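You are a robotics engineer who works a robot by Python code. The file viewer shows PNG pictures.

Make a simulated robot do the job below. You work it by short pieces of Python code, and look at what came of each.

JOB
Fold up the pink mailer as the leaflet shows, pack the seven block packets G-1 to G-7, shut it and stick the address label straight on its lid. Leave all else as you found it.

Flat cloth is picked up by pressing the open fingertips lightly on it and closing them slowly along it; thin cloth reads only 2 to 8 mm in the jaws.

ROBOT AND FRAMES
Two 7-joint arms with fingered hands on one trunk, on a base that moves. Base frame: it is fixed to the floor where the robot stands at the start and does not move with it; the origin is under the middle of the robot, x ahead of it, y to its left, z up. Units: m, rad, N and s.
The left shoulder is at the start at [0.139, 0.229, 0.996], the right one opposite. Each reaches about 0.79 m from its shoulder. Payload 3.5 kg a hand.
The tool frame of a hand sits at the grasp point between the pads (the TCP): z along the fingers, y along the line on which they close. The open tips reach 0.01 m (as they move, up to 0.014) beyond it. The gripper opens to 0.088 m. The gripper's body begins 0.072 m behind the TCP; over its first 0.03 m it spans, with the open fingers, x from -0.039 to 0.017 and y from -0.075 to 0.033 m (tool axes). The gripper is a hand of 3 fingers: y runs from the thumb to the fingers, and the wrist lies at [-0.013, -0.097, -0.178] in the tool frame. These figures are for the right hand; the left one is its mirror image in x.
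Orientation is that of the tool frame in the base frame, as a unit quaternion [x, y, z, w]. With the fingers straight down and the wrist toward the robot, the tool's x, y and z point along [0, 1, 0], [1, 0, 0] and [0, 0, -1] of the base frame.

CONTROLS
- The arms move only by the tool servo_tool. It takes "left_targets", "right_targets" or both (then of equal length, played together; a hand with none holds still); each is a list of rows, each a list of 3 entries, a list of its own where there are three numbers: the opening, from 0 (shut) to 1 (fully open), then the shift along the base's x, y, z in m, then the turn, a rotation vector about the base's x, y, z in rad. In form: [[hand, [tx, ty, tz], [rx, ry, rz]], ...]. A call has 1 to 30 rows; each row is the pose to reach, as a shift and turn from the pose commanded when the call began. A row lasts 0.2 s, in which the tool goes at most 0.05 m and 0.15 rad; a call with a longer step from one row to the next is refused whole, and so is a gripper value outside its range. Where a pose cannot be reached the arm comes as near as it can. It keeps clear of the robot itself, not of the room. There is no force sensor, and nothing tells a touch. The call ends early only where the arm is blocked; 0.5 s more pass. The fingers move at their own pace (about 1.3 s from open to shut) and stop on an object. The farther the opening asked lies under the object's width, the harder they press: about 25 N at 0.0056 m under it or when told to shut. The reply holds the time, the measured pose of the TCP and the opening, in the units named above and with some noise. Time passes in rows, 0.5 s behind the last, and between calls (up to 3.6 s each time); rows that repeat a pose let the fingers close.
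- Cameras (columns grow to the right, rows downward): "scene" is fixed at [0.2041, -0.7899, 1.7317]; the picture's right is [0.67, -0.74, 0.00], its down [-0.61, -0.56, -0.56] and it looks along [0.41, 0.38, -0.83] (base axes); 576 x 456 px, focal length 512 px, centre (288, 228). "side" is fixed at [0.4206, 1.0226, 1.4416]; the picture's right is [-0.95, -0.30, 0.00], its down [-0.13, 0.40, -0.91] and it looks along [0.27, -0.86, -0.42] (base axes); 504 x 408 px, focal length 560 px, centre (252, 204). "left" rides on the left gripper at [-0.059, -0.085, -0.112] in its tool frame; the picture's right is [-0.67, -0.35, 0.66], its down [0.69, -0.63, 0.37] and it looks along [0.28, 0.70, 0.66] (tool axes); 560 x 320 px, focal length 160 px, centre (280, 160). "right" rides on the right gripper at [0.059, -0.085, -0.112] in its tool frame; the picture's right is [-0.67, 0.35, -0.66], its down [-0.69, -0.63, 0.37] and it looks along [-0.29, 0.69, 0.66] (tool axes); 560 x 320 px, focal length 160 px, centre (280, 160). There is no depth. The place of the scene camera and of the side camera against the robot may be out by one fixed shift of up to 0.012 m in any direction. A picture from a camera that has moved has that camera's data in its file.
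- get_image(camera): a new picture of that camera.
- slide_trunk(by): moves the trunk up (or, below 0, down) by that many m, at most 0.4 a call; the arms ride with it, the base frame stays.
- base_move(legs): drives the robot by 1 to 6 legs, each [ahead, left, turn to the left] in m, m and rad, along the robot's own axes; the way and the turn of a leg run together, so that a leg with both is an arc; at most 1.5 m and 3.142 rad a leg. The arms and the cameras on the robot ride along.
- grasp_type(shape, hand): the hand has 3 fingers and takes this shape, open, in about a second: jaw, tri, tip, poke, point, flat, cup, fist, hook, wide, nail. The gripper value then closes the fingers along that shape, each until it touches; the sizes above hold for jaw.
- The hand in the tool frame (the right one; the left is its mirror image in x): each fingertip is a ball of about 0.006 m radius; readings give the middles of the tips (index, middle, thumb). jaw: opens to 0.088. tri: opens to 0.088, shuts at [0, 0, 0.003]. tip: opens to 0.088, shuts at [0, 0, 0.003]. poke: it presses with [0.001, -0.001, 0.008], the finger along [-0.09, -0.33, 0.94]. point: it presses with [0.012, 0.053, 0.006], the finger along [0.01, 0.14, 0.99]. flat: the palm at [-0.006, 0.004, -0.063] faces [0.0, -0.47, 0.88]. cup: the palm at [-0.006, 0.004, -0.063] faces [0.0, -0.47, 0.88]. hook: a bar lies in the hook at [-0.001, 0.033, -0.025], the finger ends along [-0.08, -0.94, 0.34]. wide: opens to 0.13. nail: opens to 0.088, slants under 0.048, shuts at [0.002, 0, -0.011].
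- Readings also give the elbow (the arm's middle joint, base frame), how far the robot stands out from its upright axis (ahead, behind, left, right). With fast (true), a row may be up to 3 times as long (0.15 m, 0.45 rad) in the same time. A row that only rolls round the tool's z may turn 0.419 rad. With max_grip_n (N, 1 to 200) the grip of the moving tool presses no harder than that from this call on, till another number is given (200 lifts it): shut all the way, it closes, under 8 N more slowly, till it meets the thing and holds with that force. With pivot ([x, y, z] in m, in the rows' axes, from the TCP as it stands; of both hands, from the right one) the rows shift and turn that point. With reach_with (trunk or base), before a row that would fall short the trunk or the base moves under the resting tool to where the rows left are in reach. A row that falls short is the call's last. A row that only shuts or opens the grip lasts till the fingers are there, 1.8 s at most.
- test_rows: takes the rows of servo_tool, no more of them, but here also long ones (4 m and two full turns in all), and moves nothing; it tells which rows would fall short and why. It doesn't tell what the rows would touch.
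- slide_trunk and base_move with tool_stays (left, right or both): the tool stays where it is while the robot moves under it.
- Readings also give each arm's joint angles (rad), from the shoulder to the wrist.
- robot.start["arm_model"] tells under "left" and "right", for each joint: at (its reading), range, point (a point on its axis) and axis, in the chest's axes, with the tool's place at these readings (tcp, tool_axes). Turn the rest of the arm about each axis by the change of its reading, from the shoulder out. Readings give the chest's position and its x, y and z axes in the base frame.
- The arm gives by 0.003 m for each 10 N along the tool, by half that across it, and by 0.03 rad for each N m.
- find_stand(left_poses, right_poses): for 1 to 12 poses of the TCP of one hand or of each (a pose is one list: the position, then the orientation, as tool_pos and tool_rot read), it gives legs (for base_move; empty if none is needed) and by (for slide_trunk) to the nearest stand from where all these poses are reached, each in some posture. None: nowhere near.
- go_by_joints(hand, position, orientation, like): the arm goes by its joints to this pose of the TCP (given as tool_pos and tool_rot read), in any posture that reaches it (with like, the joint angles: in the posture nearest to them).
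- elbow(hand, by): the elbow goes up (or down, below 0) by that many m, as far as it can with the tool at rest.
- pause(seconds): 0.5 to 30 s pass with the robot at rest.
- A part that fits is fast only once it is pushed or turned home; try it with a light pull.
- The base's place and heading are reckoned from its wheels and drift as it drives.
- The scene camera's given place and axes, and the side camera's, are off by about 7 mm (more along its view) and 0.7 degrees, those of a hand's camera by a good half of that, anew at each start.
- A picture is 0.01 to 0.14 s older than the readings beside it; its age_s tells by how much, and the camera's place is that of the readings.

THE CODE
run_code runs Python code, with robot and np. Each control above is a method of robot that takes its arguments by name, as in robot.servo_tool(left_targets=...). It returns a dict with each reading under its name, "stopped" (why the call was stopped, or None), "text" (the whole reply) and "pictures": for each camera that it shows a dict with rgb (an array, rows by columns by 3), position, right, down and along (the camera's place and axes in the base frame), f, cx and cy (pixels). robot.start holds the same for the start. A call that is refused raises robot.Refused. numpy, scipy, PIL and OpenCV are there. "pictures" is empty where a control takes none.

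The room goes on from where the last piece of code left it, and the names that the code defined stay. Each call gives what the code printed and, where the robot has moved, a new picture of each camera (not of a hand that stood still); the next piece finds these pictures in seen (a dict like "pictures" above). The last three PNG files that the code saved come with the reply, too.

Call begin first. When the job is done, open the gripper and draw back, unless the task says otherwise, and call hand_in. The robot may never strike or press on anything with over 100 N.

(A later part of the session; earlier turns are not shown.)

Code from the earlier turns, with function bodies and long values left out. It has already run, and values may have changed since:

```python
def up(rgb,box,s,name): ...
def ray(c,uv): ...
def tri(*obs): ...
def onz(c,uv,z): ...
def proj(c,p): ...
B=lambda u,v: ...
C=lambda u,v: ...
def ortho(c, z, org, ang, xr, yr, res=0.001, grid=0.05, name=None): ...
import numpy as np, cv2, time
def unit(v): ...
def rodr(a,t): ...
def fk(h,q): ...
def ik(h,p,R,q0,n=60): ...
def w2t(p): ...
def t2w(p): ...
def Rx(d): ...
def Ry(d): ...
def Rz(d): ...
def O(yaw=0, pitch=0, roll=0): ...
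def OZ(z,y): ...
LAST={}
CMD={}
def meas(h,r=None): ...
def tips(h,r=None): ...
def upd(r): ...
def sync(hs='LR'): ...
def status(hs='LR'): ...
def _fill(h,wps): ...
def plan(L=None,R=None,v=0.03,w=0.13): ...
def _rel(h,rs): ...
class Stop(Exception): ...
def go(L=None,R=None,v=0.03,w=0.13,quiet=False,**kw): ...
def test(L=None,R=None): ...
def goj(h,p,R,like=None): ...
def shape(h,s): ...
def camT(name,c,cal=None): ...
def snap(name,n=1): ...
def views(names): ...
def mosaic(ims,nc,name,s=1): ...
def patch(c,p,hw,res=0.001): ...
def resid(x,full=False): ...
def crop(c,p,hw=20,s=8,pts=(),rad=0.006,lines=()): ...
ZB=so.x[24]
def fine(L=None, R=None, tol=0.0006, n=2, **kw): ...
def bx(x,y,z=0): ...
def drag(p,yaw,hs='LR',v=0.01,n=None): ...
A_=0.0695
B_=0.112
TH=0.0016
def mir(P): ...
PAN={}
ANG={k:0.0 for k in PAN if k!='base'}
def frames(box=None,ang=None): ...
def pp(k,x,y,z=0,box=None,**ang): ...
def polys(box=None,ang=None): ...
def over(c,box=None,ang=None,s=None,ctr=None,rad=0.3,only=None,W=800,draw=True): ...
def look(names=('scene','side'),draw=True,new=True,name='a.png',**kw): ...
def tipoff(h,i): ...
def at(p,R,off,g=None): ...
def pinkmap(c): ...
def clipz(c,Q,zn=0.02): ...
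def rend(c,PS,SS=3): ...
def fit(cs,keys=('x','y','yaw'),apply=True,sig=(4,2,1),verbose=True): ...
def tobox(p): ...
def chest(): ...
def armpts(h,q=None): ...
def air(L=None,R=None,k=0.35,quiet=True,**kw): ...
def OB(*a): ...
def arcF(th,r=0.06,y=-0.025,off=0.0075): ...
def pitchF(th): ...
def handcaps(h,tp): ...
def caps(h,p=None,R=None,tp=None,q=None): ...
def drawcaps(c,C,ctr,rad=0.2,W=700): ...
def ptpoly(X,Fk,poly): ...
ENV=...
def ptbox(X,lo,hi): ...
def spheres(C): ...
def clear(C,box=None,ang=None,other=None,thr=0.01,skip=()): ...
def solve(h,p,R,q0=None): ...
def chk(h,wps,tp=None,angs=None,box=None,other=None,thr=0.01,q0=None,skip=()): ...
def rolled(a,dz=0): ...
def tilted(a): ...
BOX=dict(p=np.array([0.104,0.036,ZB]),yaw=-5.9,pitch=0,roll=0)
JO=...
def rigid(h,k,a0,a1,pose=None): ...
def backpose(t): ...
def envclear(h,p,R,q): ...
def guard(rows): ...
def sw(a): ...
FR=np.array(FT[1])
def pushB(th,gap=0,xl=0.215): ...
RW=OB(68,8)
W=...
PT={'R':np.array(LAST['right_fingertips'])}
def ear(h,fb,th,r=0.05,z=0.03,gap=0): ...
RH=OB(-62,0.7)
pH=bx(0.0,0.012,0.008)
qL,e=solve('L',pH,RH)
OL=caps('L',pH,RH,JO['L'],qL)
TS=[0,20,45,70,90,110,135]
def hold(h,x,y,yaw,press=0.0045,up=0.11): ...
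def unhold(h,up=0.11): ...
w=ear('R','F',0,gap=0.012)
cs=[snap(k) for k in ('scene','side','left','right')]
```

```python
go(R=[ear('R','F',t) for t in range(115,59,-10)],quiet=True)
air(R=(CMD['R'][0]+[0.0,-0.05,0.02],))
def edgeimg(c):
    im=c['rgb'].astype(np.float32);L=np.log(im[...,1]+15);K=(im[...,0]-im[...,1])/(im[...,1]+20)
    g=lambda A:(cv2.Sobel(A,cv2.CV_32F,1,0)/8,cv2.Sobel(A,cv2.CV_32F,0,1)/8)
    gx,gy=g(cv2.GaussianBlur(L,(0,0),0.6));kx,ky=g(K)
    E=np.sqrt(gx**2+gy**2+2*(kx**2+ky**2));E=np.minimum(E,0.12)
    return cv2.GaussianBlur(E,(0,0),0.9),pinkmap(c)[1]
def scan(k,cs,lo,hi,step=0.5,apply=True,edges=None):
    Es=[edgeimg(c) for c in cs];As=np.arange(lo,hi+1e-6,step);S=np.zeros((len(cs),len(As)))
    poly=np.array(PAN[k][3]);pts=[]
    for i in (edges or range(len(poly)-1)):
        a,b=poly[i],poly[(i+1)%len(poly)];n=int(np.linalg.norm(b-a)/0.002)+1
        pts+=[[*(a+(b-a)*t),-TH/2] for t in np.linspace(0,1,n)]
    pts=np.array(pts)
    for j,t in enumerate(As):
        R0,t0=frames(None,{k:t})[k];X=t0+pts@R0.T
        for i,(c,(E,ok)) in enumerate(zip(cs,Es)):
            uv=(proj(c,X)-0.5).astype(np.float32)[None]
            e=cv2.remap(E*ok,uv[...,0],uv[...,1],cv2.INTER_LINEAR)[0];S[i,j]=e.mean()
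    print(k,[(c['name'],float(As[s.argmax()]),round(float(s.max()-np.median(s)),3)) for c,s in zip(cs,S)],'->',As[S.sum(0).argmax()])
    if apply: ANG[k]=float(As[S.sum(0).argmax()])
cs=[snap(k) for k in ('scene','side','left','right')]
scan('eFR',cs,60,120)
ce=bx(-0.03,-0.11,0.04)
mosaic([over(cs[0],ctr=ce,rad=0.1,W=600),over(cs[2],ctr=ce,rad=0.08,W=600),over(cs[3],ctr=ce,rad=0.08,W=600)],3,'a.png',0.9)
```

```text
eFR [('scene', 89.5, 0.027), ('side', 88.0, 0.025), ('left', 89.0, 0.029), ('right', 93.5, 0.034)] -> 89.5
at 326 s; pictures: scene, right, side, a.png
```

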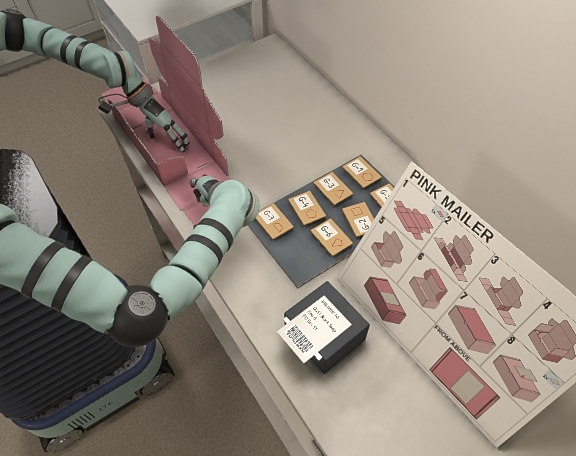

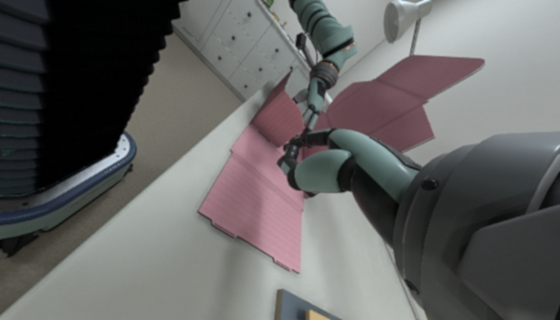

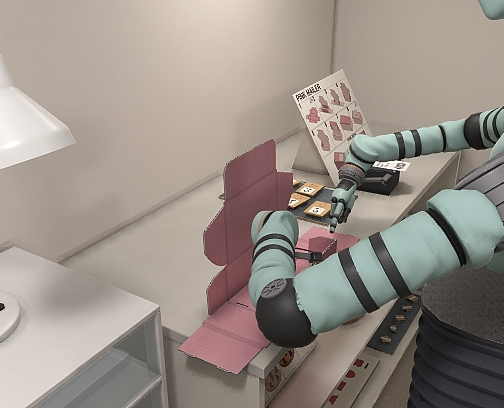

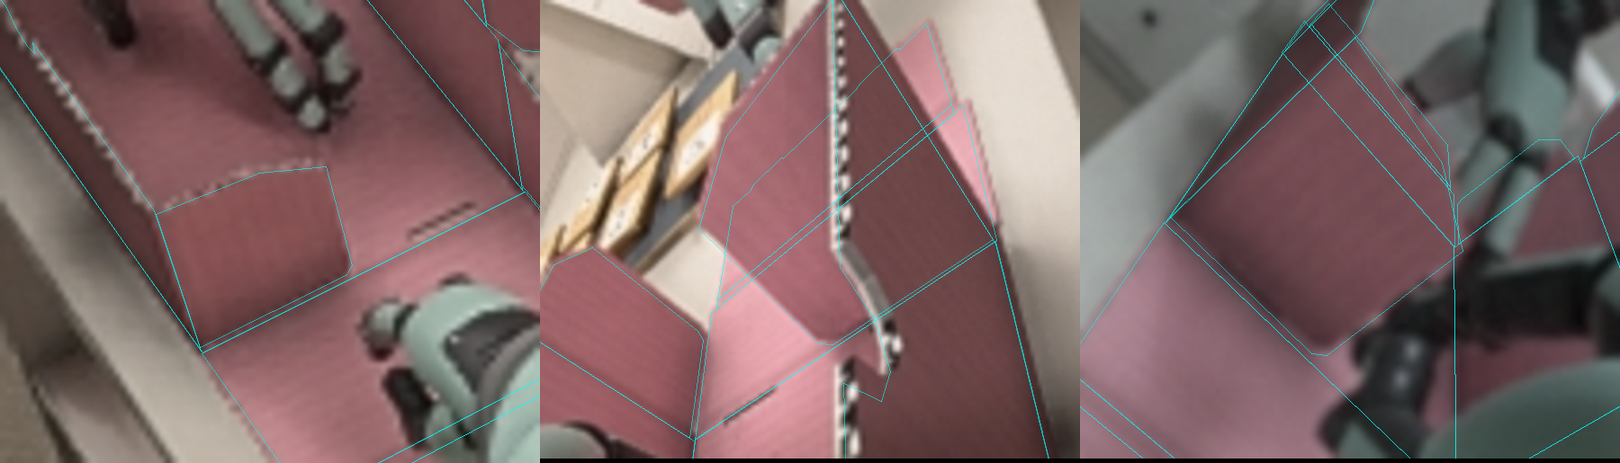

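```python
def ear(h,fb,th,r=0.05,z=0.03,gap=0):
    s=1 if h=='L' else -1;k='e'+fb+h
    x=-A_-z if fb=='F' else A_+z
    p=pp(k,x,s*(0.1105+r),-(TH+0.006+gap),**{k:th})
    yaw=np.interp(th,[0,60,135],[48,85,95]) if fb=='F' else np.interp(th,[0,50,135],[97,90,80])
    return at(p,OB(-s*yaw,15),PT[h][0])
OL=caps('L',q=LAST['left_joint angles'])
w=ear('R','B',0,gap=0.008)
WA=[(ear('R','B',60)[0]+[0,-0.05,0.02],OB(88,15)),(w[0]+[-0.012,-0.04,0.02],OB(92,15)),(w[0]+[0,-0.03,0.01],w[1]),w]
chk('R',WA,other=OL,thr=0.02)
TS=[0,10,20,45,70,90,110,126]
chk('R',[ear('R','B',t) for t in TS],angs=[{'eBR':t} for t in TS],other=OL,thr=0.015);
test(R=WA+[ear('R','B',t) for t in TS]);
```

```text
0  [ 0.9  0.9 -0.8  1.2  2.5 -1.3 -1. ] 
1  [ 1.1  0.7 -0.9  0.8  2.6 -1.6 -1.2] eBR/tip0 17
2  [ 1.2  0.5 -0.9  0.3  2.7 -1.8 -1.3] eBR/tip0 13
3  [ 1.2  0.4 -0.9  0.3  2.6 -1.8 -1.3] eBR/tip0 7
0  [ 1.2  0.5 -0.9  0.5  2.6 -1.7 -1.3] eBR/tip0 -1
1  [ 1.1  0.6 -0.9  0.7  2.6 -1.6 -1.2] eBR/tip0 -1
2  [ 1.1  0.7 -0.9  0.9  2.5 -1.5 -1.2] eBR/tip0 -1
3  [ 1.   0.8 -0.9  1.1  2.4 -1.3 -1.1] eBR/tip0 -1
4  [ 0.9  0.8 -0.9  1.3  2.3 -1.2 -1. ] eBR/tip0 -1
5  [ 0.9  0.8 -0.9  1.4  2.3 -1.1 -1. ] eBR/tip0 -0
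6  [ 0.9  0.8 -1.   1.4  2.2 -1.  -0.9] eBR/tip0 0
7  [ 0.9  0.8 -1.   1.4  2.1 -0.9 -0.8] eFR/tip2 14, eBR/tip0 0
every row is in reach
right fingertips at the last pose, as now bent (base frame): [[0.674, -0.048, 0.813], [0.666, -0.119, 0.846], [0.658, -0.077, 0.829]]
at 328 s; pictures: scene, side
```

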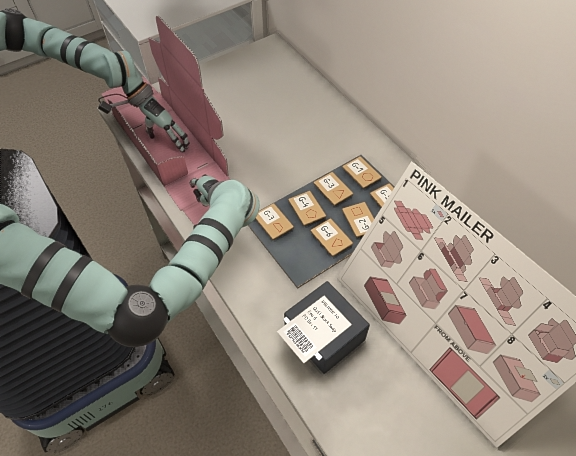

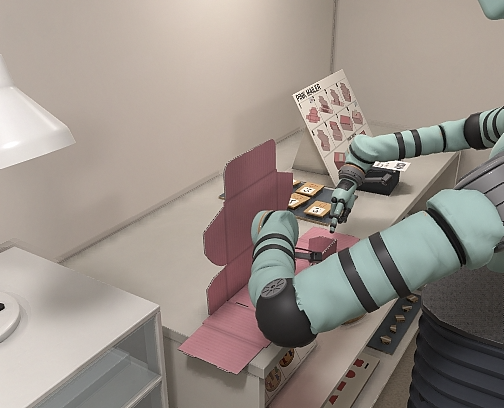

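```python
air(R=WA[:3],v=0.02);air(R=WA[3],quiet=False,v=0.01)
go(R=[ear('R','B',t) for t in range(0,126,7)]+[ear('R','B',125)])
go(R=[ear('R','B',t) for t in range(115,59,-10)],quiet=True)
air(R=(CMD['R'][0]+[-0.03,-0.07,0.07],))
ANG['eBR']=89
cs=[snap(k) for k in ('scene','side','left','right')]
fit(cs,('x','y','yaw','B'),sig=(2,1))
scan('eBR',cs,60,120);scan('eFR',cs,60,120)
ce=bx(0.0,-0.11,0.04)
mosaic([over(cs[0],ctr=ce,rad=0.12,W=600),over(cs[2],ctr=ce,rad=0.1,W=600),over(cs[3],ctr=ce,rad=0.1,W=600)],3,'a.png',0.9)
```

```text
R p [ 0.2128 -0.1658  0.0219] err mm [ 1.7  0.8 -1.1] deg [-0.2 -0.   0.2] w 0.0002 q [ 1.17  0.48 -0.71  0.44  2.45 -1.76 -1.25] elb [-0.03 -0.3   0.25]
R p [ 0.1341 -0.0966  0.0251] err mm [-1.1  1.7  1. ] deg [-0.   0.1  0.2] w 0.0804 q [ 0.8   0.72 -0.75  1.46  1.99 -1.1  -0.72] elb [-0.11 -0.4   0.2 ]
fit [0.1038 0.0409 0.0063] {'yaw': 0.7, 'pitch': 0.0, 'roll': 0.0} {'B': 89.2} rms 0.205
eBR [('scene', 83.0, 0.014), ('side', 80.0, 0.013), ('left', 82.0, 0.03), ('right', 85.0, 0.018)] -> 82.5
eFR [('scene', 88.5, 0.023), ('side', 90.0, 0.016), ('left', 89.5, 0.021), ('right', 95.5, 0.021)] -> 90.0
at 342 s; pictures: scene, right, side, a.png
```

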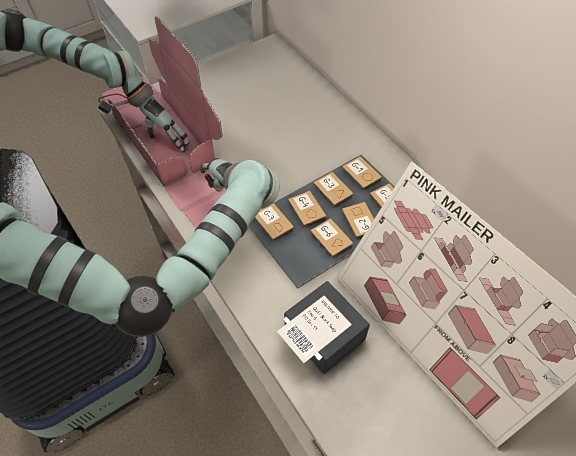

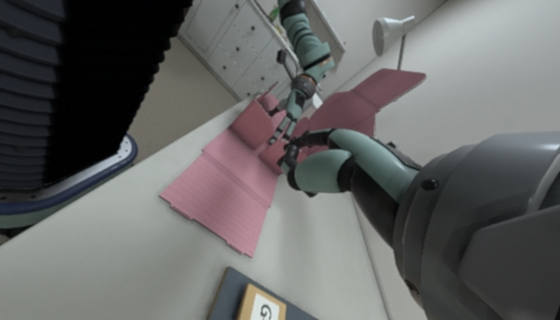

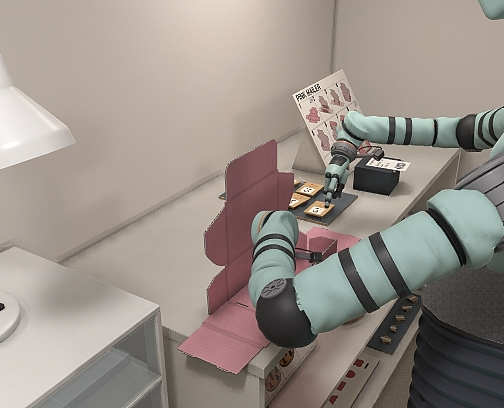

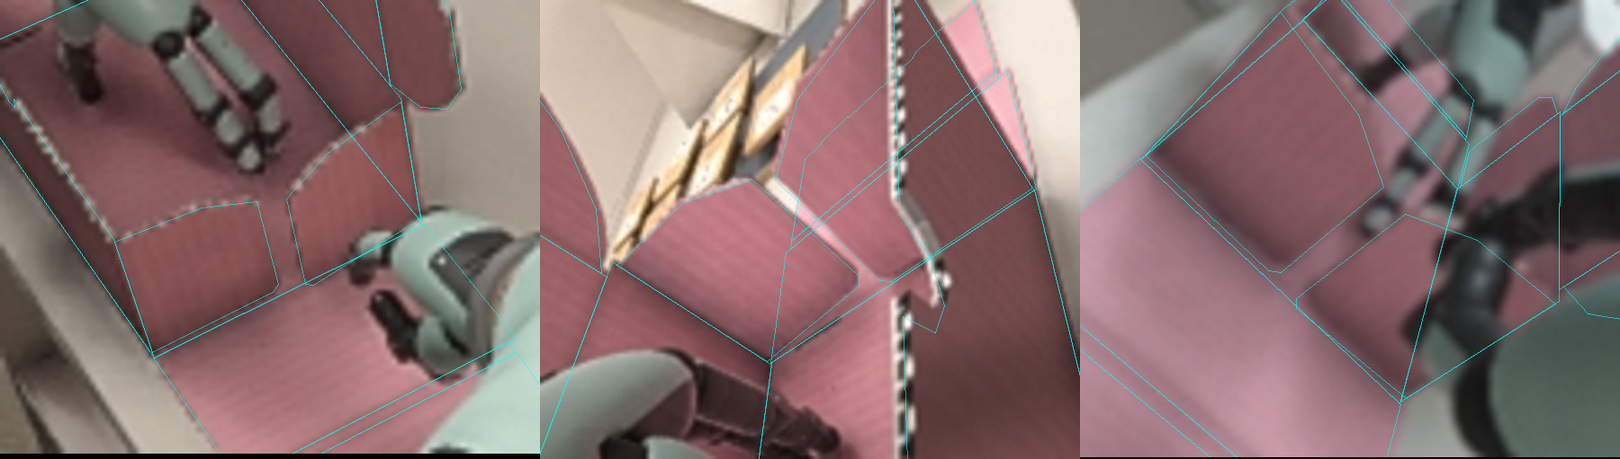

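```python
def rebend(h,fb,th,z=0.03):
    k='e'+fb+h;s=1 if h=='L' else -1
    w=ear(h,fb,65,z=z)
    air(**{h:[(w[0]+Rz(BOX['yaw'])@np.array([0,s*0.02,0.0]),w[1]),w]})
    go(**{h:[ear(h,fb,t,z=z) for t in np.linspace(75,th,9)]},quiet=True)
    go(**{h:[ear(h,fb,t,z=z) for t in range(int(th)-10,59,-10)]},quiet=True)
    air(**{h:(CMD[h][0]+Rz(BOX['yaw'])@np.array([-0.03 if fb=='B' else 0.01,s*0.07,0.07]),)})
    cs=[snap(n) for n in ('scene','side','left','right')]
    scan('eB'+h,cs,60,120);scan('eF'+h,cs,60,120);return cs
cs=rebend('R','B',131.5)
mosaic([over(cs[0],ctr=ce,rad=0.12,W=600),over(cs[2],ctr=ce,rad=0.1,W=600),over(cs[3],ctr=ce,rad=0.1,W=600)],3,'a.png',0.9)
```

```text
eBR [('scene', 90.5, 0.036), ('side', 88.5, 0.01), ('left', 88.0, 0.023), ('right', 93.5, 0.012)] -> 89.5
eFR [('scene', 88.0, 0.022), ('side', 90.0, 0.02), ('left', 89.5, 0.021), ('right', 92.0, 0.023)] -> 89.5
at 353 s; pictures: scene, right, side, a.png
```

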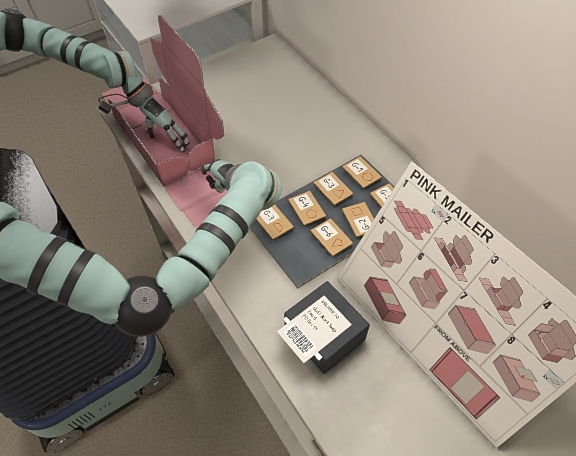

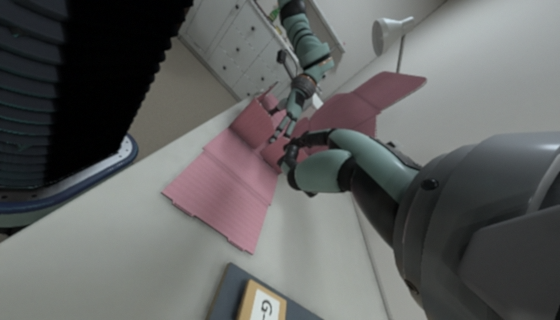

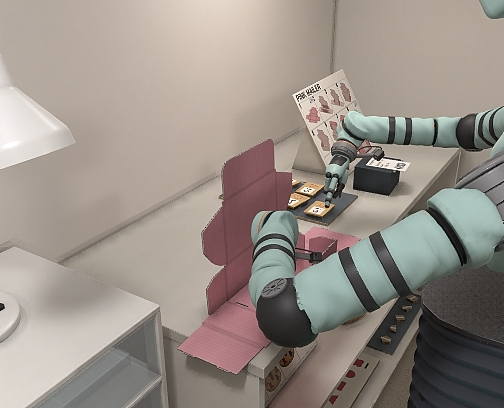

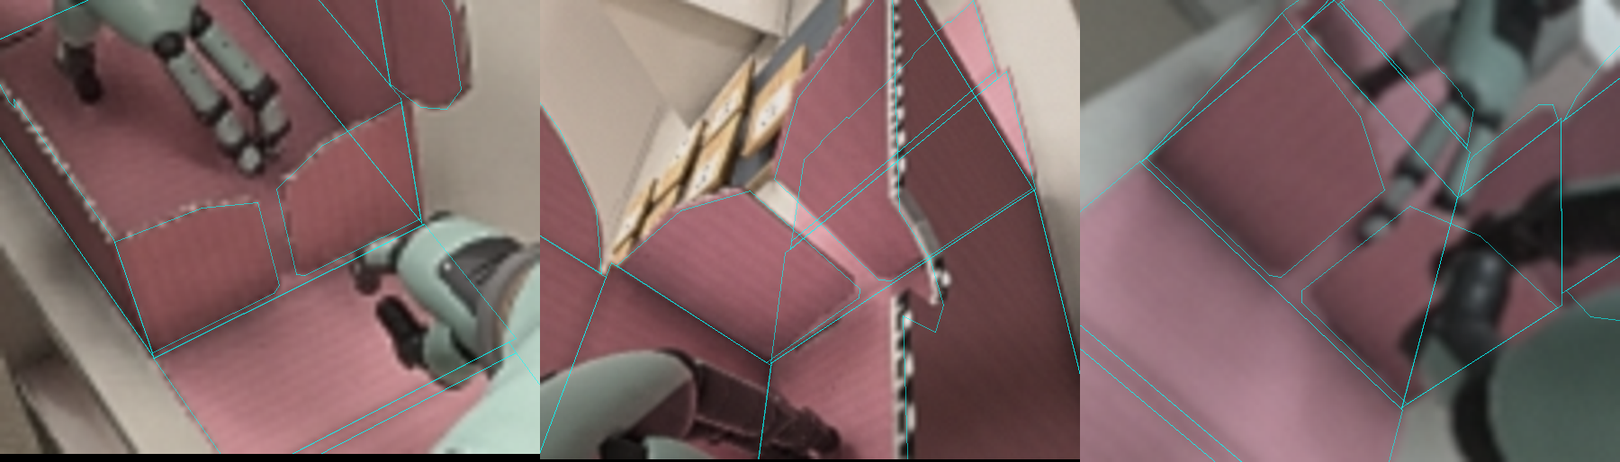

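```python
print('lamp shade',tri((cs[3],(384,36)),(cs[1],(2,150))))
unhold('L',0.13)
air(L=(bx(-0.02,0.17,0.14),OB(-60,10)),R=(CMD['R'][0]+[0,0,0.07],))
r=upd(robot.slide_trunk(by=-0.04));sync();print(armpts('L')[1])
shape('L','point');shape('R','jaw');upd(robot.pause(seconds=0.6));PT['L']=np.array(LAST['left_fingertips']);print(PT['L'])
cs=[snap(k) for k in ('scene','side','left','right')]
fit(cs,('x','y','yaw','B','F'),sig=(3,1.5,1))
RH=OB(62,1.5);pH=bx(0.0,-0.012,0.008)
qR,e=solve('R',pH,RH);OR=caps('R',pH,RH,JO['R'],qR);print(qR,clear(OR,thr=0.025))
TS=[0,20,45,90,130]
chk('L',[ear('L','F',t) for t in TS],angs=[{'eFL':t} for t in TS],other=OR,thr=0.02)
w=ear('L','B',0,gap=0.008)
WA=[(ear('L','B',60)[0]+[0,0.05,0.02],OB(-88,15)),(w[0]+[-0.012,0.04,0.02],OB(-92,15)),(w[0]+[0,0.03,0.01],w[1]),w]
chk('L',WA+[ear('L','B',t) for t in TS],angs=[{'eFL':90}]*4+[{'eBL':t,'eFL':90} for t in TS],other=OR,thr=0.04,skip=('base','SL','TL','IL','table','B'));
```

```text
lamp shade (array([0.191 , 0.5613, 0.4576]), array([0.0045, 0.0045]))
[-0.2972  0.2348  0.3254]
L point [[-0.0116, 0.0544, -0.0011], [0.008, -0.0062, -0.0437], [-0.0149, 0.0284, -0.0229]] None
R jaw [[0.0055, 0.0507, 0.0016], [-0.0089, 0.0415, 0.0037], [0.0011, -0.0455, 0.0035]] None
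[[-0.0121  0.0533  0.0001]
 [ 0.0079 -0.0058 -0.0477]
 [-0.0152  0.0255 -0.0233]]
fit [0.1041 0.0401 0.0063] {'yaw': 0.7, 'pitch': 0.0, 'roll': 0.0} {'B': 87.5, 'F': 91.0} rms 0.198
[ 1.0506  0.5423 -0.9816  1.7393  1.246  -1.2158  0.4912] base/tip2 -1, table/tip2 1
0  [ 0.1  1.5 -0.5  2.3  1.2 -0.3  0.1] eFL/tip0 0
1  [ 0.4  1.5 -0.8  2.1  2.1 -0.4 -0.9] eFL/tip0 0
2  [ 0.6  1.4 -0.7  1.9  2.4 -0.8 -1. ] eFL/tip0 0
3  [ 0.8  1.2 -0.8  1.6  2.4 -1.2 -1. ] eFL/tip0 0
4  [ 0.9  1.1 -0.8  1.6  2.4 -1.2 -1. ] eFL/tip0 0
0  [ 0.8  1.1 -0.6  1.3  2.6 -1.5 -1. ] eBL/tip0 36, cab/flange 20
1  [ 1.   0.9 -0.7  0.9  2.7 -1.8 -1.1] eBL/tip0 18, cab/thb -5
2  [ 1.1  0.8 -0.7  0.6  2.7 -1.9 -1.1] eBL/tip0 14, cab/flange -2
3  [ 1.1  0.8 -0.7  0.7  2.6 -1.8 -1.1] eBL/tip0 8, cab/flange -12
4  [ 1.1  0.8 -0.7  0.8  2.6 -1.8 -1.1] eBL/tip0 -0, WL/f0 39, cab/flange -12
5  [ 1.   0.9 -0.7  1.   2.6 -1.7 -1.1] eBL/tip0 -0, WL/f0 38, cab/flange -11
6  [ 0.9  1.  -0.7  1.3  2.5 -1.5 -1. ] eBL/tip0 0, WL/palm 40, cab/flange -6
7  [ 0.8  1.  -0.7  1.5  2.4 -1.3 -0.9] eFL/tip0 19, eBL/tip0 0, WL/palm 30, cab/wrist 28
8  [ 0.8  1.  -0.7  1.6  2.2 -1.1 -0.8] lid/f1 30, eFL/tip2 16, eBL/tip0 0, WL/palm 16, cab/wrist 39
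at 364 s; pictures: scene, right, left, side
```

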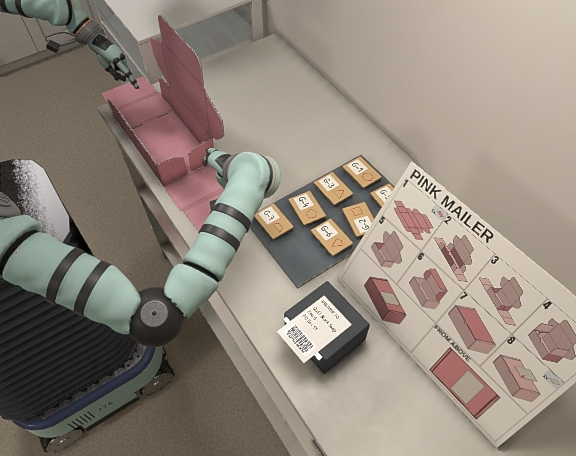

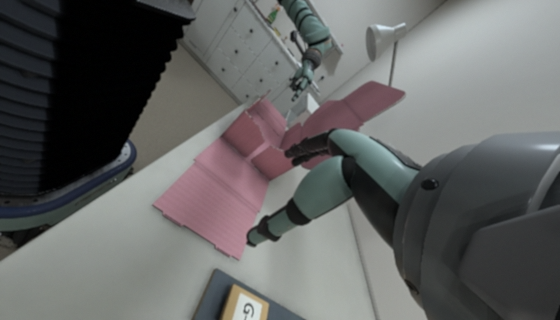

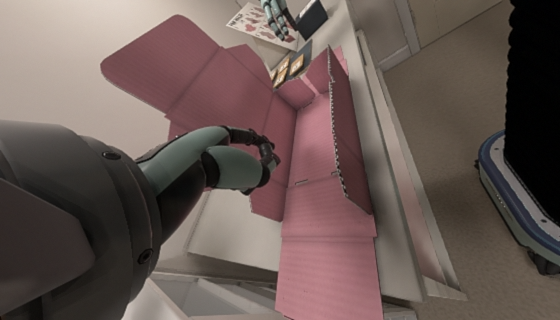

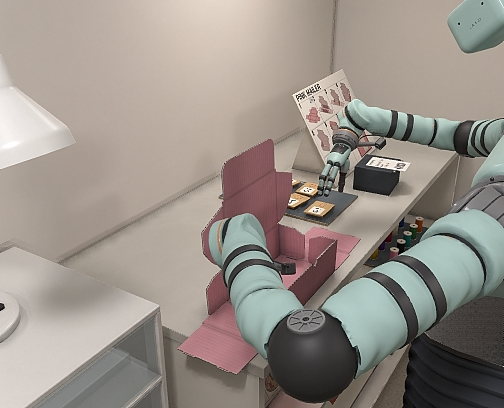

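```python
ENV['lamp']=([0.10,0.47,0.40],[0.45,0.7,0.7])
def ear(h,fb,th,r=0.05,z=0.03,gap=0):
    s=1 if h=='L' else -1;k='e'+fb+h
    x=-A_-z if fb=='F' else A_+z
    p=pp(k,x,s*(0.1105+r),-(TH+0.006+gap),**{k:th})
    yaw=np.interp(th,[0,60,135],[48,85,95]) if fb=='F' else np.interp(th,[0,50,135],[94,86,80])
    if h=='L' and fb=='B':
        return at(p,OB(-yaw,np.interp(th,[0,45,90],[-2,3,15]),np.interp(th,[0,45],[-4,0])),PT[h][0])
    return at(p,OB(-s*yaw,15),PT[h][0])
w=ear('L','B',0,gap=0.008,z=0.036)
WA=[(ear('L','B',60)[0]+[0,0.04,0.06],OB(-85,5)),(w[0]+[-0.016,0.035,0.035],w[1]),(w[0]+[0,0.03,0.02],w[1]),w]
TS=[0,20,45,70,90,110,130]
chk('L',WA+[ear('L','B',t,z=0.036) for t in TS],angs=[{'eFL':90}]*4+[{'eBL':t,'eFL':90} for t in TS],other=OR,thr=0.03,skip=('base','SL','TL','IL','table','B'))
air(R=(bx(0.0,-0.10,0.14),OB(62,1.5)))
hold('R',0.0,-0.012,62,up=0.14)
w=ear('L','F',0,gap=0.012)
air(L=(w[0]+[0,0,0.09],w[1]),k=0.6);air(L=w,quiet=False)
go(L=[ear('L','F',t) for t in range(0,126,7)]+[ear('L','F',124)])
go(L=[ear('L','F',t) for t in range(115,59,-10)],quiet=True)
air(L=(CMD['L'][0]+[0.0,0.05,0.06],))
ANG['eFL']=88
cs=[snap(k) for k in ('scene','side','left','right')]
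fit(cs,('x','y','yaw'),sig=(2,1));scan('eFL',cs,60,120)
ce=bx(0.0,0.11,0.04)
mosaic([over(cs[1],ctr=ce,rad=0.12,W=600),over(cs[2],ctr=ce,rad=0.1,W=600),over(cs[3],ctr=ce,rad=0.1,W=600)],3,'a.png',0.9)
```

```text
0  [ 0.9  1.2 -0.7  1.5  2.4 -1.5 -0.7] 
1  [ 1.2  1.  -0.8  1.1  2.5 -1.8 -0.8] eBL/tip0 15, WL/f0 27, cab/thb 24
2  [ 1.2  0.9 -0.8  0.9  2.5 -1.8 -0.8] eBL/tip0 14, cab/thb 26
3  [ 1.2  0.9 -0.8  1.   2.4 -1.8 -0.8] eBL/tip0 8, WL/f0 29
4  [ 1.2  0.9 -0.8  1.   2.4 -1.7 -0.8] eBL/tip0 0, WL/f0 26
5  [ 1.1  1.  -0.8  1.2  2.4 -1.6 -0.8] eBL/tip0 0, WL/palm 25
6  [ 0.9  1.1 -0.7  1.4  2.3 -1.4 -0.8] eBL/tip0 0, WL/palm 23
7  [ 0.8  1.1 -0.7  1.5  2.3 -1.3 -0.8] eBL/tip0 0, WL/palm 26
8  [ 0.8  1.1 -0.6  1.6  2.3 -1.2 -0.9] eFL/tip0 19, eBL/tip0 -0, WL/palm 28
9  [ 0.8  1.  -0.7  1.6  2.3 -1.2 -0.8] eFL/tip0 19, eBL/tip0 -0, WL/palm 23
10  [ 0.8  1.  -0.7  1.6  2.2 -1.1 -0.8] lid/f1 27, eFL/tip2 16, eBL/tip0 0, WL/palm 15
R p [0.1059 0.0292 0.0147] err mm [1.6 1.2 3.4] deg [0.2 0.1 0.1] w 0.08 q [ 1.09  0.57 -1.03  1.75  1.25 -1.17  0.52] elb [-0.04 -0.33  0.18]
[0.0072 0.0066 0.0062]
L p [-0.0114  0.2456  0.0244] err mm [1.1 0.1 1.5] deg [-0.   0.1  0. ] w 0.0807 q [-0.08  1.4  -0.29  2.31  1.25 -0.46  0.02] elb [-0.31  0.53  0.26]
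L p [0.0949 0.1774 0.0209] err mm [ 0.6 -2.1 -0.8] deg [-0.1 -0.3 -0.1] w 0.0 q [ 0.74  1.   -0.66  1.63  2.33 -1.31 -0.89] elb [-0.14  0.45  0.2 ]
fit [0.1055 0.038  0.0063] {'yaw': 0.8, 'pitch': 0.0, 'roll': 0.0} {} rms 0.203
eFL [('scene', 81.5, 0.006), ('side', 88.0, 0.034), ('left', 88.0, 0.008), ('right', 60.0, 0.01)] -> 85.5
at 384 s; pictures: scene, right, left, side, a.png
```

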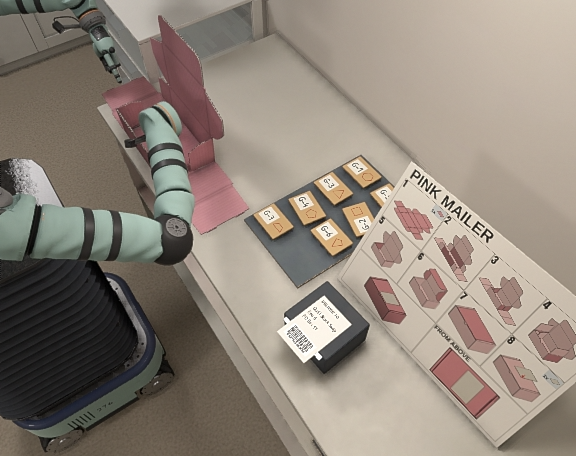

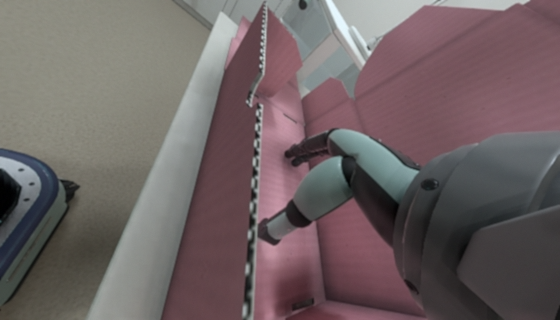

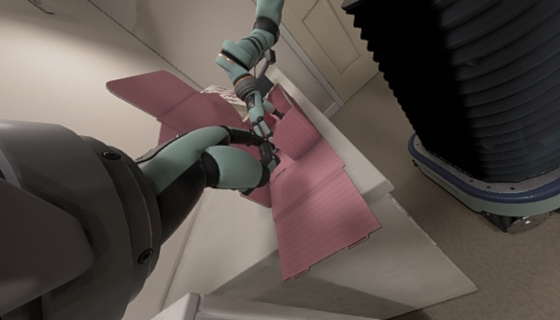

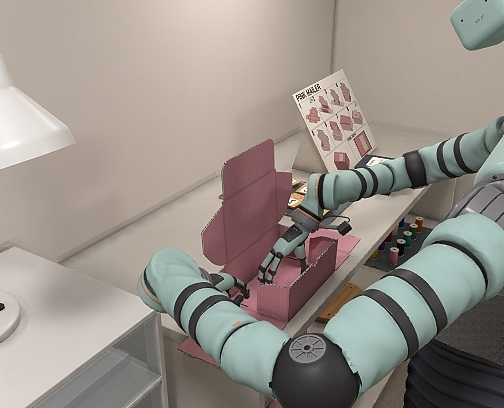

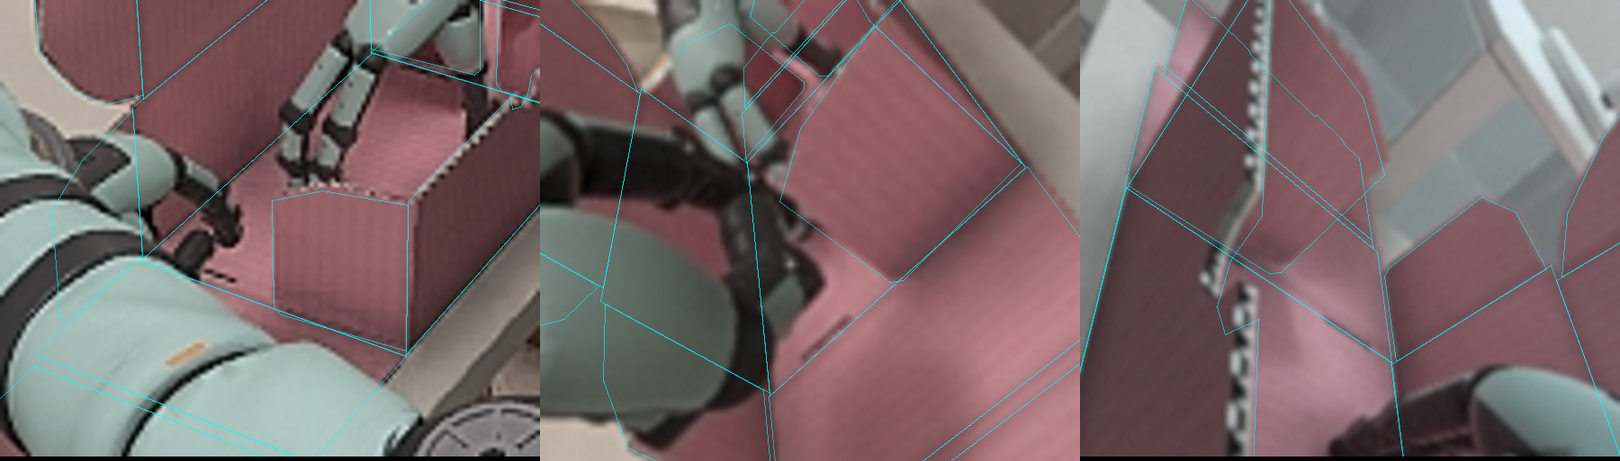

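```python
ANG['eFL']=88
w=ear('L','B',0,gap=0.008,z=0.036)
WA=[(ear('L','B',60)[0]+[0,0.04,0.06],OB(-85,5)),(w[0]+[-0.016,0.035,0.035],w[1]),(w[0]+[0,0.03,0.02],w[1]),w]
air(L=WA[:3],v=0.02);air(L=WA[3],v=0.01,quiet=False)
go(L=[ear('L','B',t,z=np.interp(t,[45,90],[0.036,0.026])) for t in range(0,127,7)]+[ear('L','B',129,z=0.026)])
go(L=[ear('L','B',t,z=0.03) for t in range(120,69,-10)],quiet=True)
air(L=(CMD['L'][0]+[-0.03,0.04,0.05],))
air(L=(bx(-0.03,0.13,0.15),OB(-40,0)))
ANG['eBL']=88
cs=[snap(k) for k in ('scene','side','left','right')]
fit(cs,('x','y','yaw','B','F'),sig=(2,1));scan('eFL',cs,60,120);scan('eBL',cs,60,120);scan('F',cs,80,100,edges=[2,3,4,5,6,7],apply=False)
mosaic([over(cs[1],ctr=ce,rad=0.12,W=600),over(cs[2],ctr=ce,rad=0.1,W=600),over(cs[3],ctr=ce,rad=0.1,W=600)],3,'a.png',0.9)
```

```text
L p [0.2047 0.251  0.0433] err mm [-0.4 -1.2  0.6] deg [-0.2  0.  -0.2] w 0.0807 q [ 1.16  0.84 -0.79  0.97  2.37 -1.78 -0.83] elb [-0.05  0.39  0.25]
L p [0.1343 0.1748 0.0206] err mm [ 0.3 -1.4  0.1] deg [0.4 0.2 0.2] w 0.0002 q [ 0.76  0.98 -0.65  1.6   2.17 -1.14 -0.74] elb [-0.13  0.45  0.19]
fit [0.1044 0.0382 0.0063] {'yaw': 0.3, 'pitch': 0.0, 'roll': 0.0} {'B': 86.2, 'F': 88.7} rms 0.207
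eFL [('scene', 83.0, 0.019), ('side', 60.0, 0.001), ('left', 89.5, 0.031), ('right', 85.5, 0.021)] -> 84.5
eBL [('scene', 88.5, 0.015), ('side', 60.0, 0.012), ('left', 92.0, 0.037), ('right', 89.0, 0.047)] -> 90.0
F [('scene', 88.5, 0.024), ('side', 100.0, 0.008), ('left', 90.0, 0.076), ('right', 93.0, 0.047)] -> 89.5
at 399 s; pictures: scene, left, side, a.png
```

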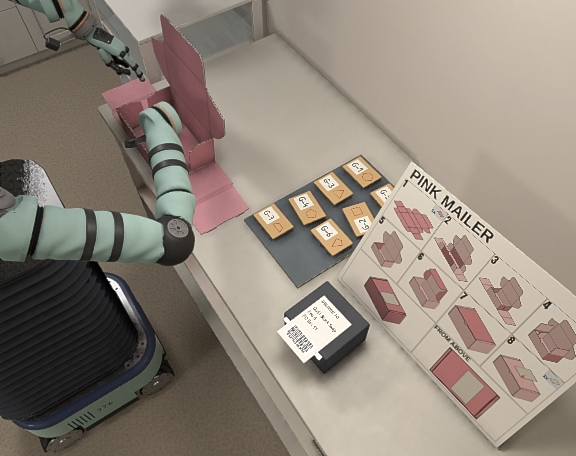

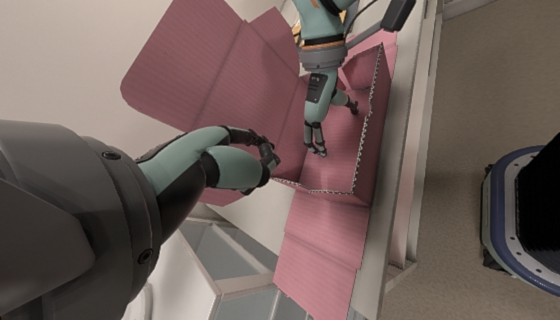

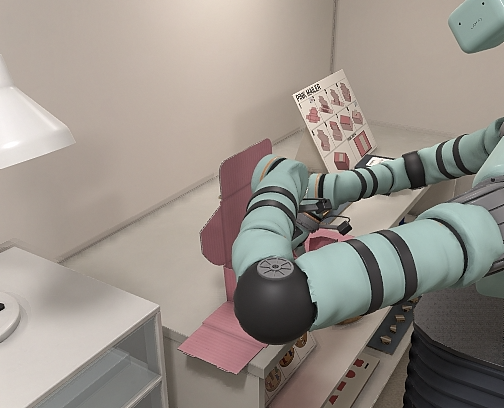

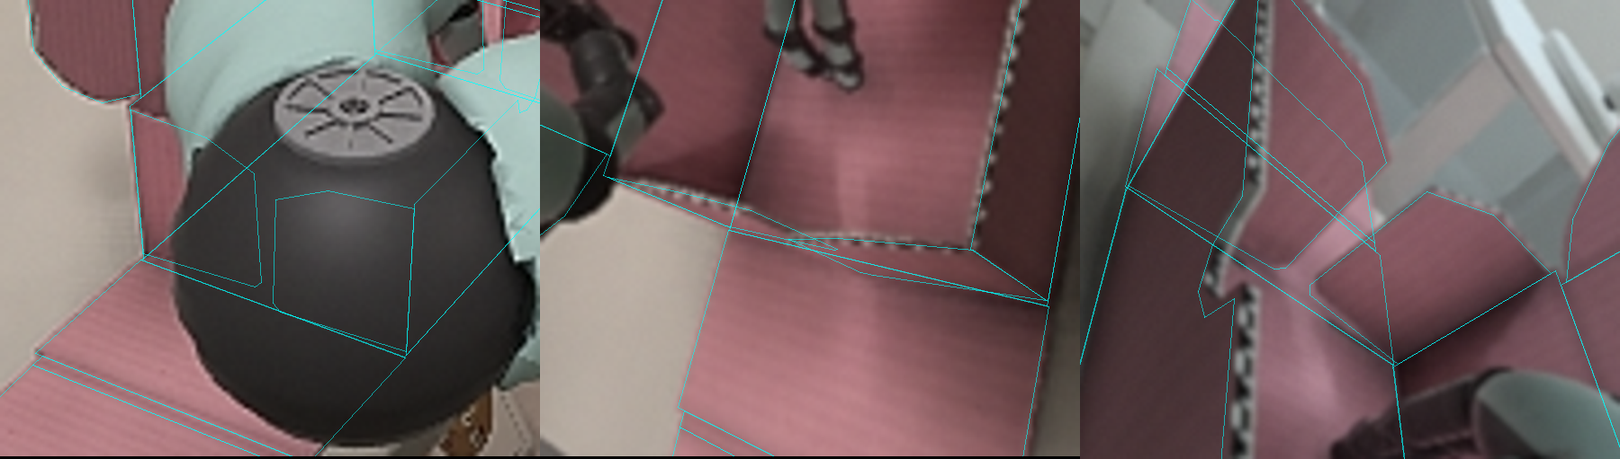

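```python
air(L=(bx(-0.03,0.19,0.12),OB(-80,10)))
w=ear('L','F',65,z=0.026)
air(L=[(w[0]+[0,0.02,0.03],w[1]),w])
go(L=[ear('L','F',t,z=0.026) for t in np.linspace(75,129,9)],quiet=True)
go(L=[ear('L','F',t,z=0.026) for t in range(119,59,-10)],quiet=True)
air(L=(CMD['L'][0]+[0.0,0.04,0.06],))
air(L=(bx(-0.0,0.16,0.13),OB(-60,-5)))
cs=[snap(k) for k in ('scene','side','left','right')]
fit(cs,('x','y','yaw','B','F'),sig=(2,1));scan('eFL',cs,75,105);scan('eBL',cs,75,105);scan('F',cs,80,100,edges=[2,3,4,5,6,7],apply=False)
mosaic([over(cs[0],ctr=ce,rad=0.12,W=600),over(cs[2],ctr=ce,rad=0.1,W=600,draw=False),over(cs[3],ctr=ce,rad=0.1,W=600,draw=False)],3,'a.png',0.9)
```

```text
fit [0.1059 0.039  0.0063] {'yaw': 0.7, 'pitch': 0.0, 'roll': 0.0} {'B': 86.3, 'F': 86.9} rms 0.238
eFL [('scene', 89.0, 0.006), ('side', 86.5, 0.0), ('left', 90.0, 0.031), ('right', 89.5, 0.011)] -> 89.5
eBL [('scene', 87.0, 0.008), ('side', 75.0, 0.001), ('left', 91.0, 0.028), ('right', 88.5, 0.027)] -> 89.5
F [('scene', 85.5, 0.013), ('side', 100.0, 0.009), ('left', 87.5, 0.069), ('right', 89.0, 0.061)] -> 86.5
at 412 s; pictures: scene, left, side, a.png
```

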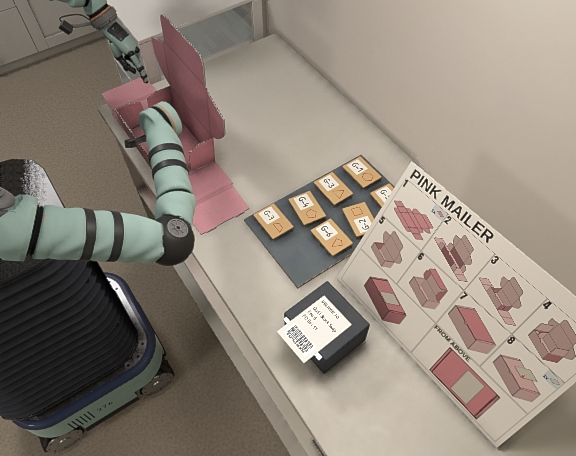

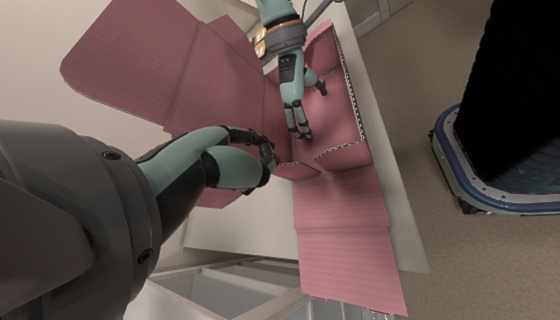

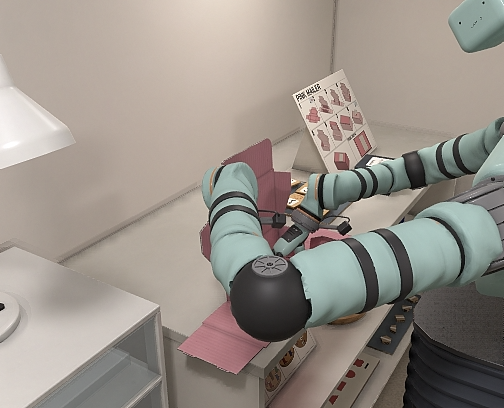

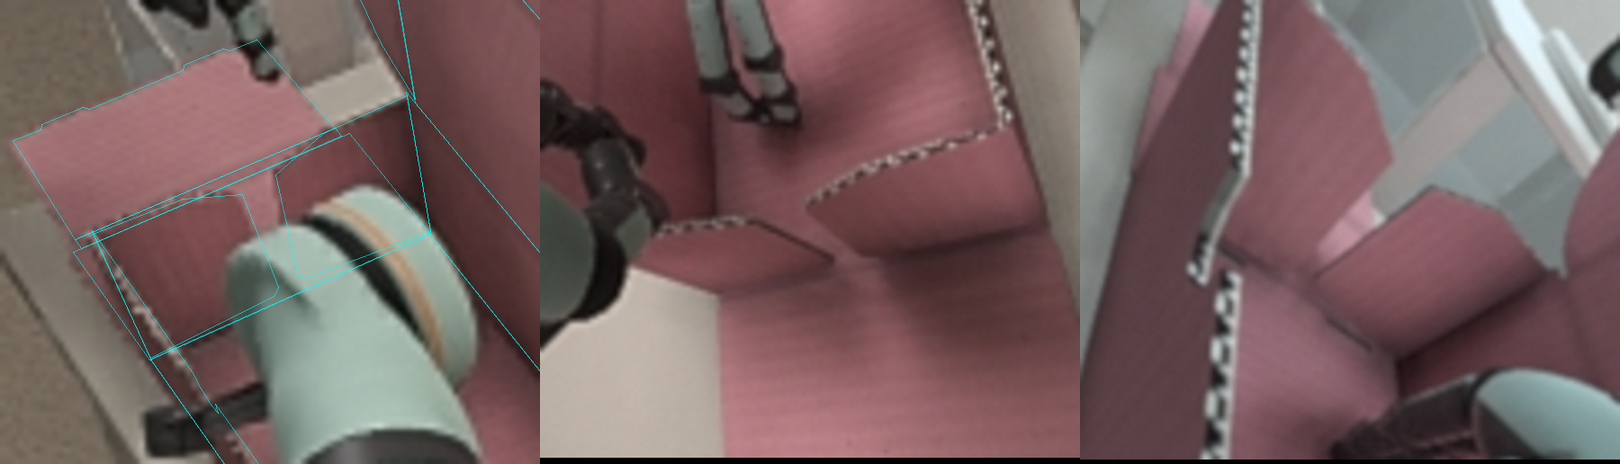

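```python
ANG['F']=87
air(L=(bx(-0.03,0.22,0.14),OB(-65,5)))
shape('L','flat');upd(robot.pause(seconds=0.7));FL=tipoff('L',1);print(FL)
OR=caps('R',q=LAST['right_joint angles'])
def sidept(h,th,r,x=0.0,gap=0):
    s=1 if h=='L' else -1
    return pp('S'+h,x,s*(B_+r),-(TH+0.006+gap),**{'S'+h:th})
def RA(th): return OB(-68,np.interp(th,[0,40,90],[30,26,10]))
WA=[at(bx(-0.03,0.315,0.08),RA(0),FL),at(bx(-0.02,0.31,-0.022),RA(0),FL),at(bx(0.005,0.265,-0.022),RA(0),FL)]
SQ=[(0,0.153),(8,0.153),(16,0.15),(24,0.14),(30,0.115),(36,0.09),(43,0.068),(52,0.065),(61,0.065),(70,0.065),(78,0.065),(84,0.065),(88,0.065)]
W=[at(sidept('L',t,r,0.005),RA(t),FL) for t,r in SQ]
chk('L',WA+W[::2],angs=[{}]*3+[{'SL':t} for t,r in SQ[::2]],other=OR,thr=0.025);test(L=WA+W);
```

```text
L flat [[-0.0095, 0.0797, -0.0207], [0.0087, 0.0819, -0.0086], [-0.0348, 0.0479, -0.0395]] None
[ 0.0085  0.0887 -0.0162]
0  [ 0.1  1.2 -0.   1.4  2.8 -1.5 -1.2] 
1  [ 0.2  1.  -0.2  1.1  2.8 -1.6 -1.4] 
2  [ 0.3  0.9 -0.2  1.1  2.7 -1.4 -1.4] IL/tip0 6, table/tip1 21
3  [ 0.3  1.  -0.2  1.2  2.7 -1.4 -1.3] IL/tip0 -6, table/tip1 21
4  [ 0.2  1.1 -0.2  1.4  2.6 -1.3 -1.2] IL/tip0 -3
5  [ 0.2  1.1 -0.2  1.6  2.5 -1.2 -1.1] TL/tip1 19, IL/f0 -0
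6  [ 0.2  1.1 -0.3  1.7  2.4 -1.  -1.1] SL/tip1 -0, TL/tip0 3, IL/tip0 5, table/thb 25
7  [ 0.3  1.2 -0.4  1.8  2.2 -0.9 -0.9] SL/tip1 -0, TL/tip0 7, IL/tip0 10
8  [ 0.4  1.3 -0.5  1.9  2.1 -0.9 -0.7] eFL/tip0 16, eBL/tip1 15, SL/tip1 -0, TL/tip0 9, IL/tip0 13
9  [ 0.5  1.3 -0.5  2.   2.  -0.9 -0.5] eFL/tip0 5, eBL/tip1 4, SL/tip1 0, TL/tip0 9, IL/tip0 14
every row is in reach
left fingertips at the last pose, as now bent (base frame): [[0.684, 0.163, 0.85], [0.704, 0.157, 0.847], [0.655, 0.196, 0.863]]
at 417 s; pictures: scene, left, side
```

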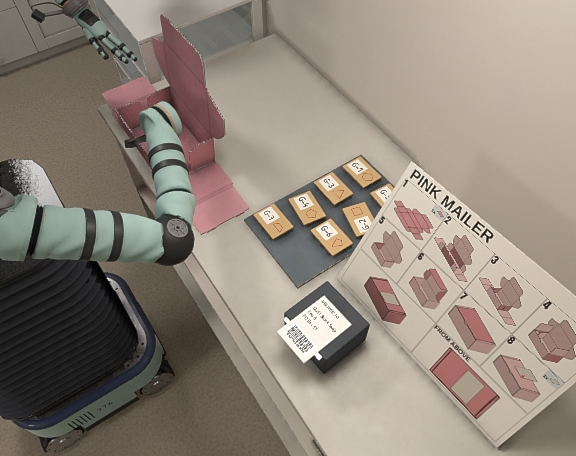

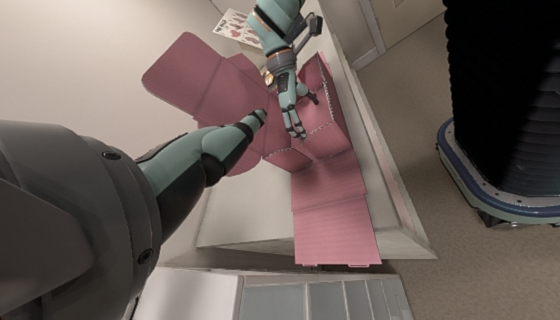

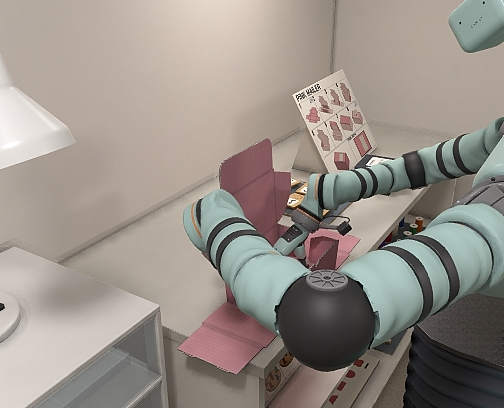

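```python
air(L=WA[0],k=0.6);air(L=WA[1],k=0.5);air(L=WA[2],v=0.015,quiet=False)
go(L=W[:10],v=0.012)
ANG['SL']=70
cs=[snap(k) for k in ('scene','side','left','right')]
fit(cs[:2],('x','y','yaw','SL'),sig=(3,1.5,1))
b,a=fit(cs[:2],('SL','TL'),sig=(2,1),apply=False)
mosaic([over(cs[0],ctr=ce,rad=0.2,W=700),over(cs[1],ctr=ce,rad=0.2,W=700),over(cs[2],W=700),over(cs[3],W=700)],2,'a.png')
```

```text
L p [ 0.0722  0.3642 -0.0725] err mm [-1.2  0.1  1.6] deg [-0.   0.1 -0.4] w 0.0001 q [ 0.27  0.78  0.04  1.16  2.48 -1.61 -1.22] elb [-0.24  0.45  0.11]
L p [0.0708 0.2513 0.0259] err mm [ 0.5 -0.1  1.7] deg [ 0.  -0.3 -0. ] w 0.0001 q [ 0.26  0.96 -0.12  1.88  2.01 -1.24 -0.58] elb [-0.25  0.48  0.15]
fit [0.1036 0.0398 0.0063] {'yaw': 0.7, 'pitch': 0.0, 'roll': 0.0} {'SL': 77.7} rms 0.127
fit [0.1036 0.0398 0.0063] {'yaw': 0.7, 'pitch': 0.0, 'roll': 0.0} {'SL': 74.1, 'TL': 7.7} rms 0.122
at 429 s; pictures: scene, left, side, a.png
```

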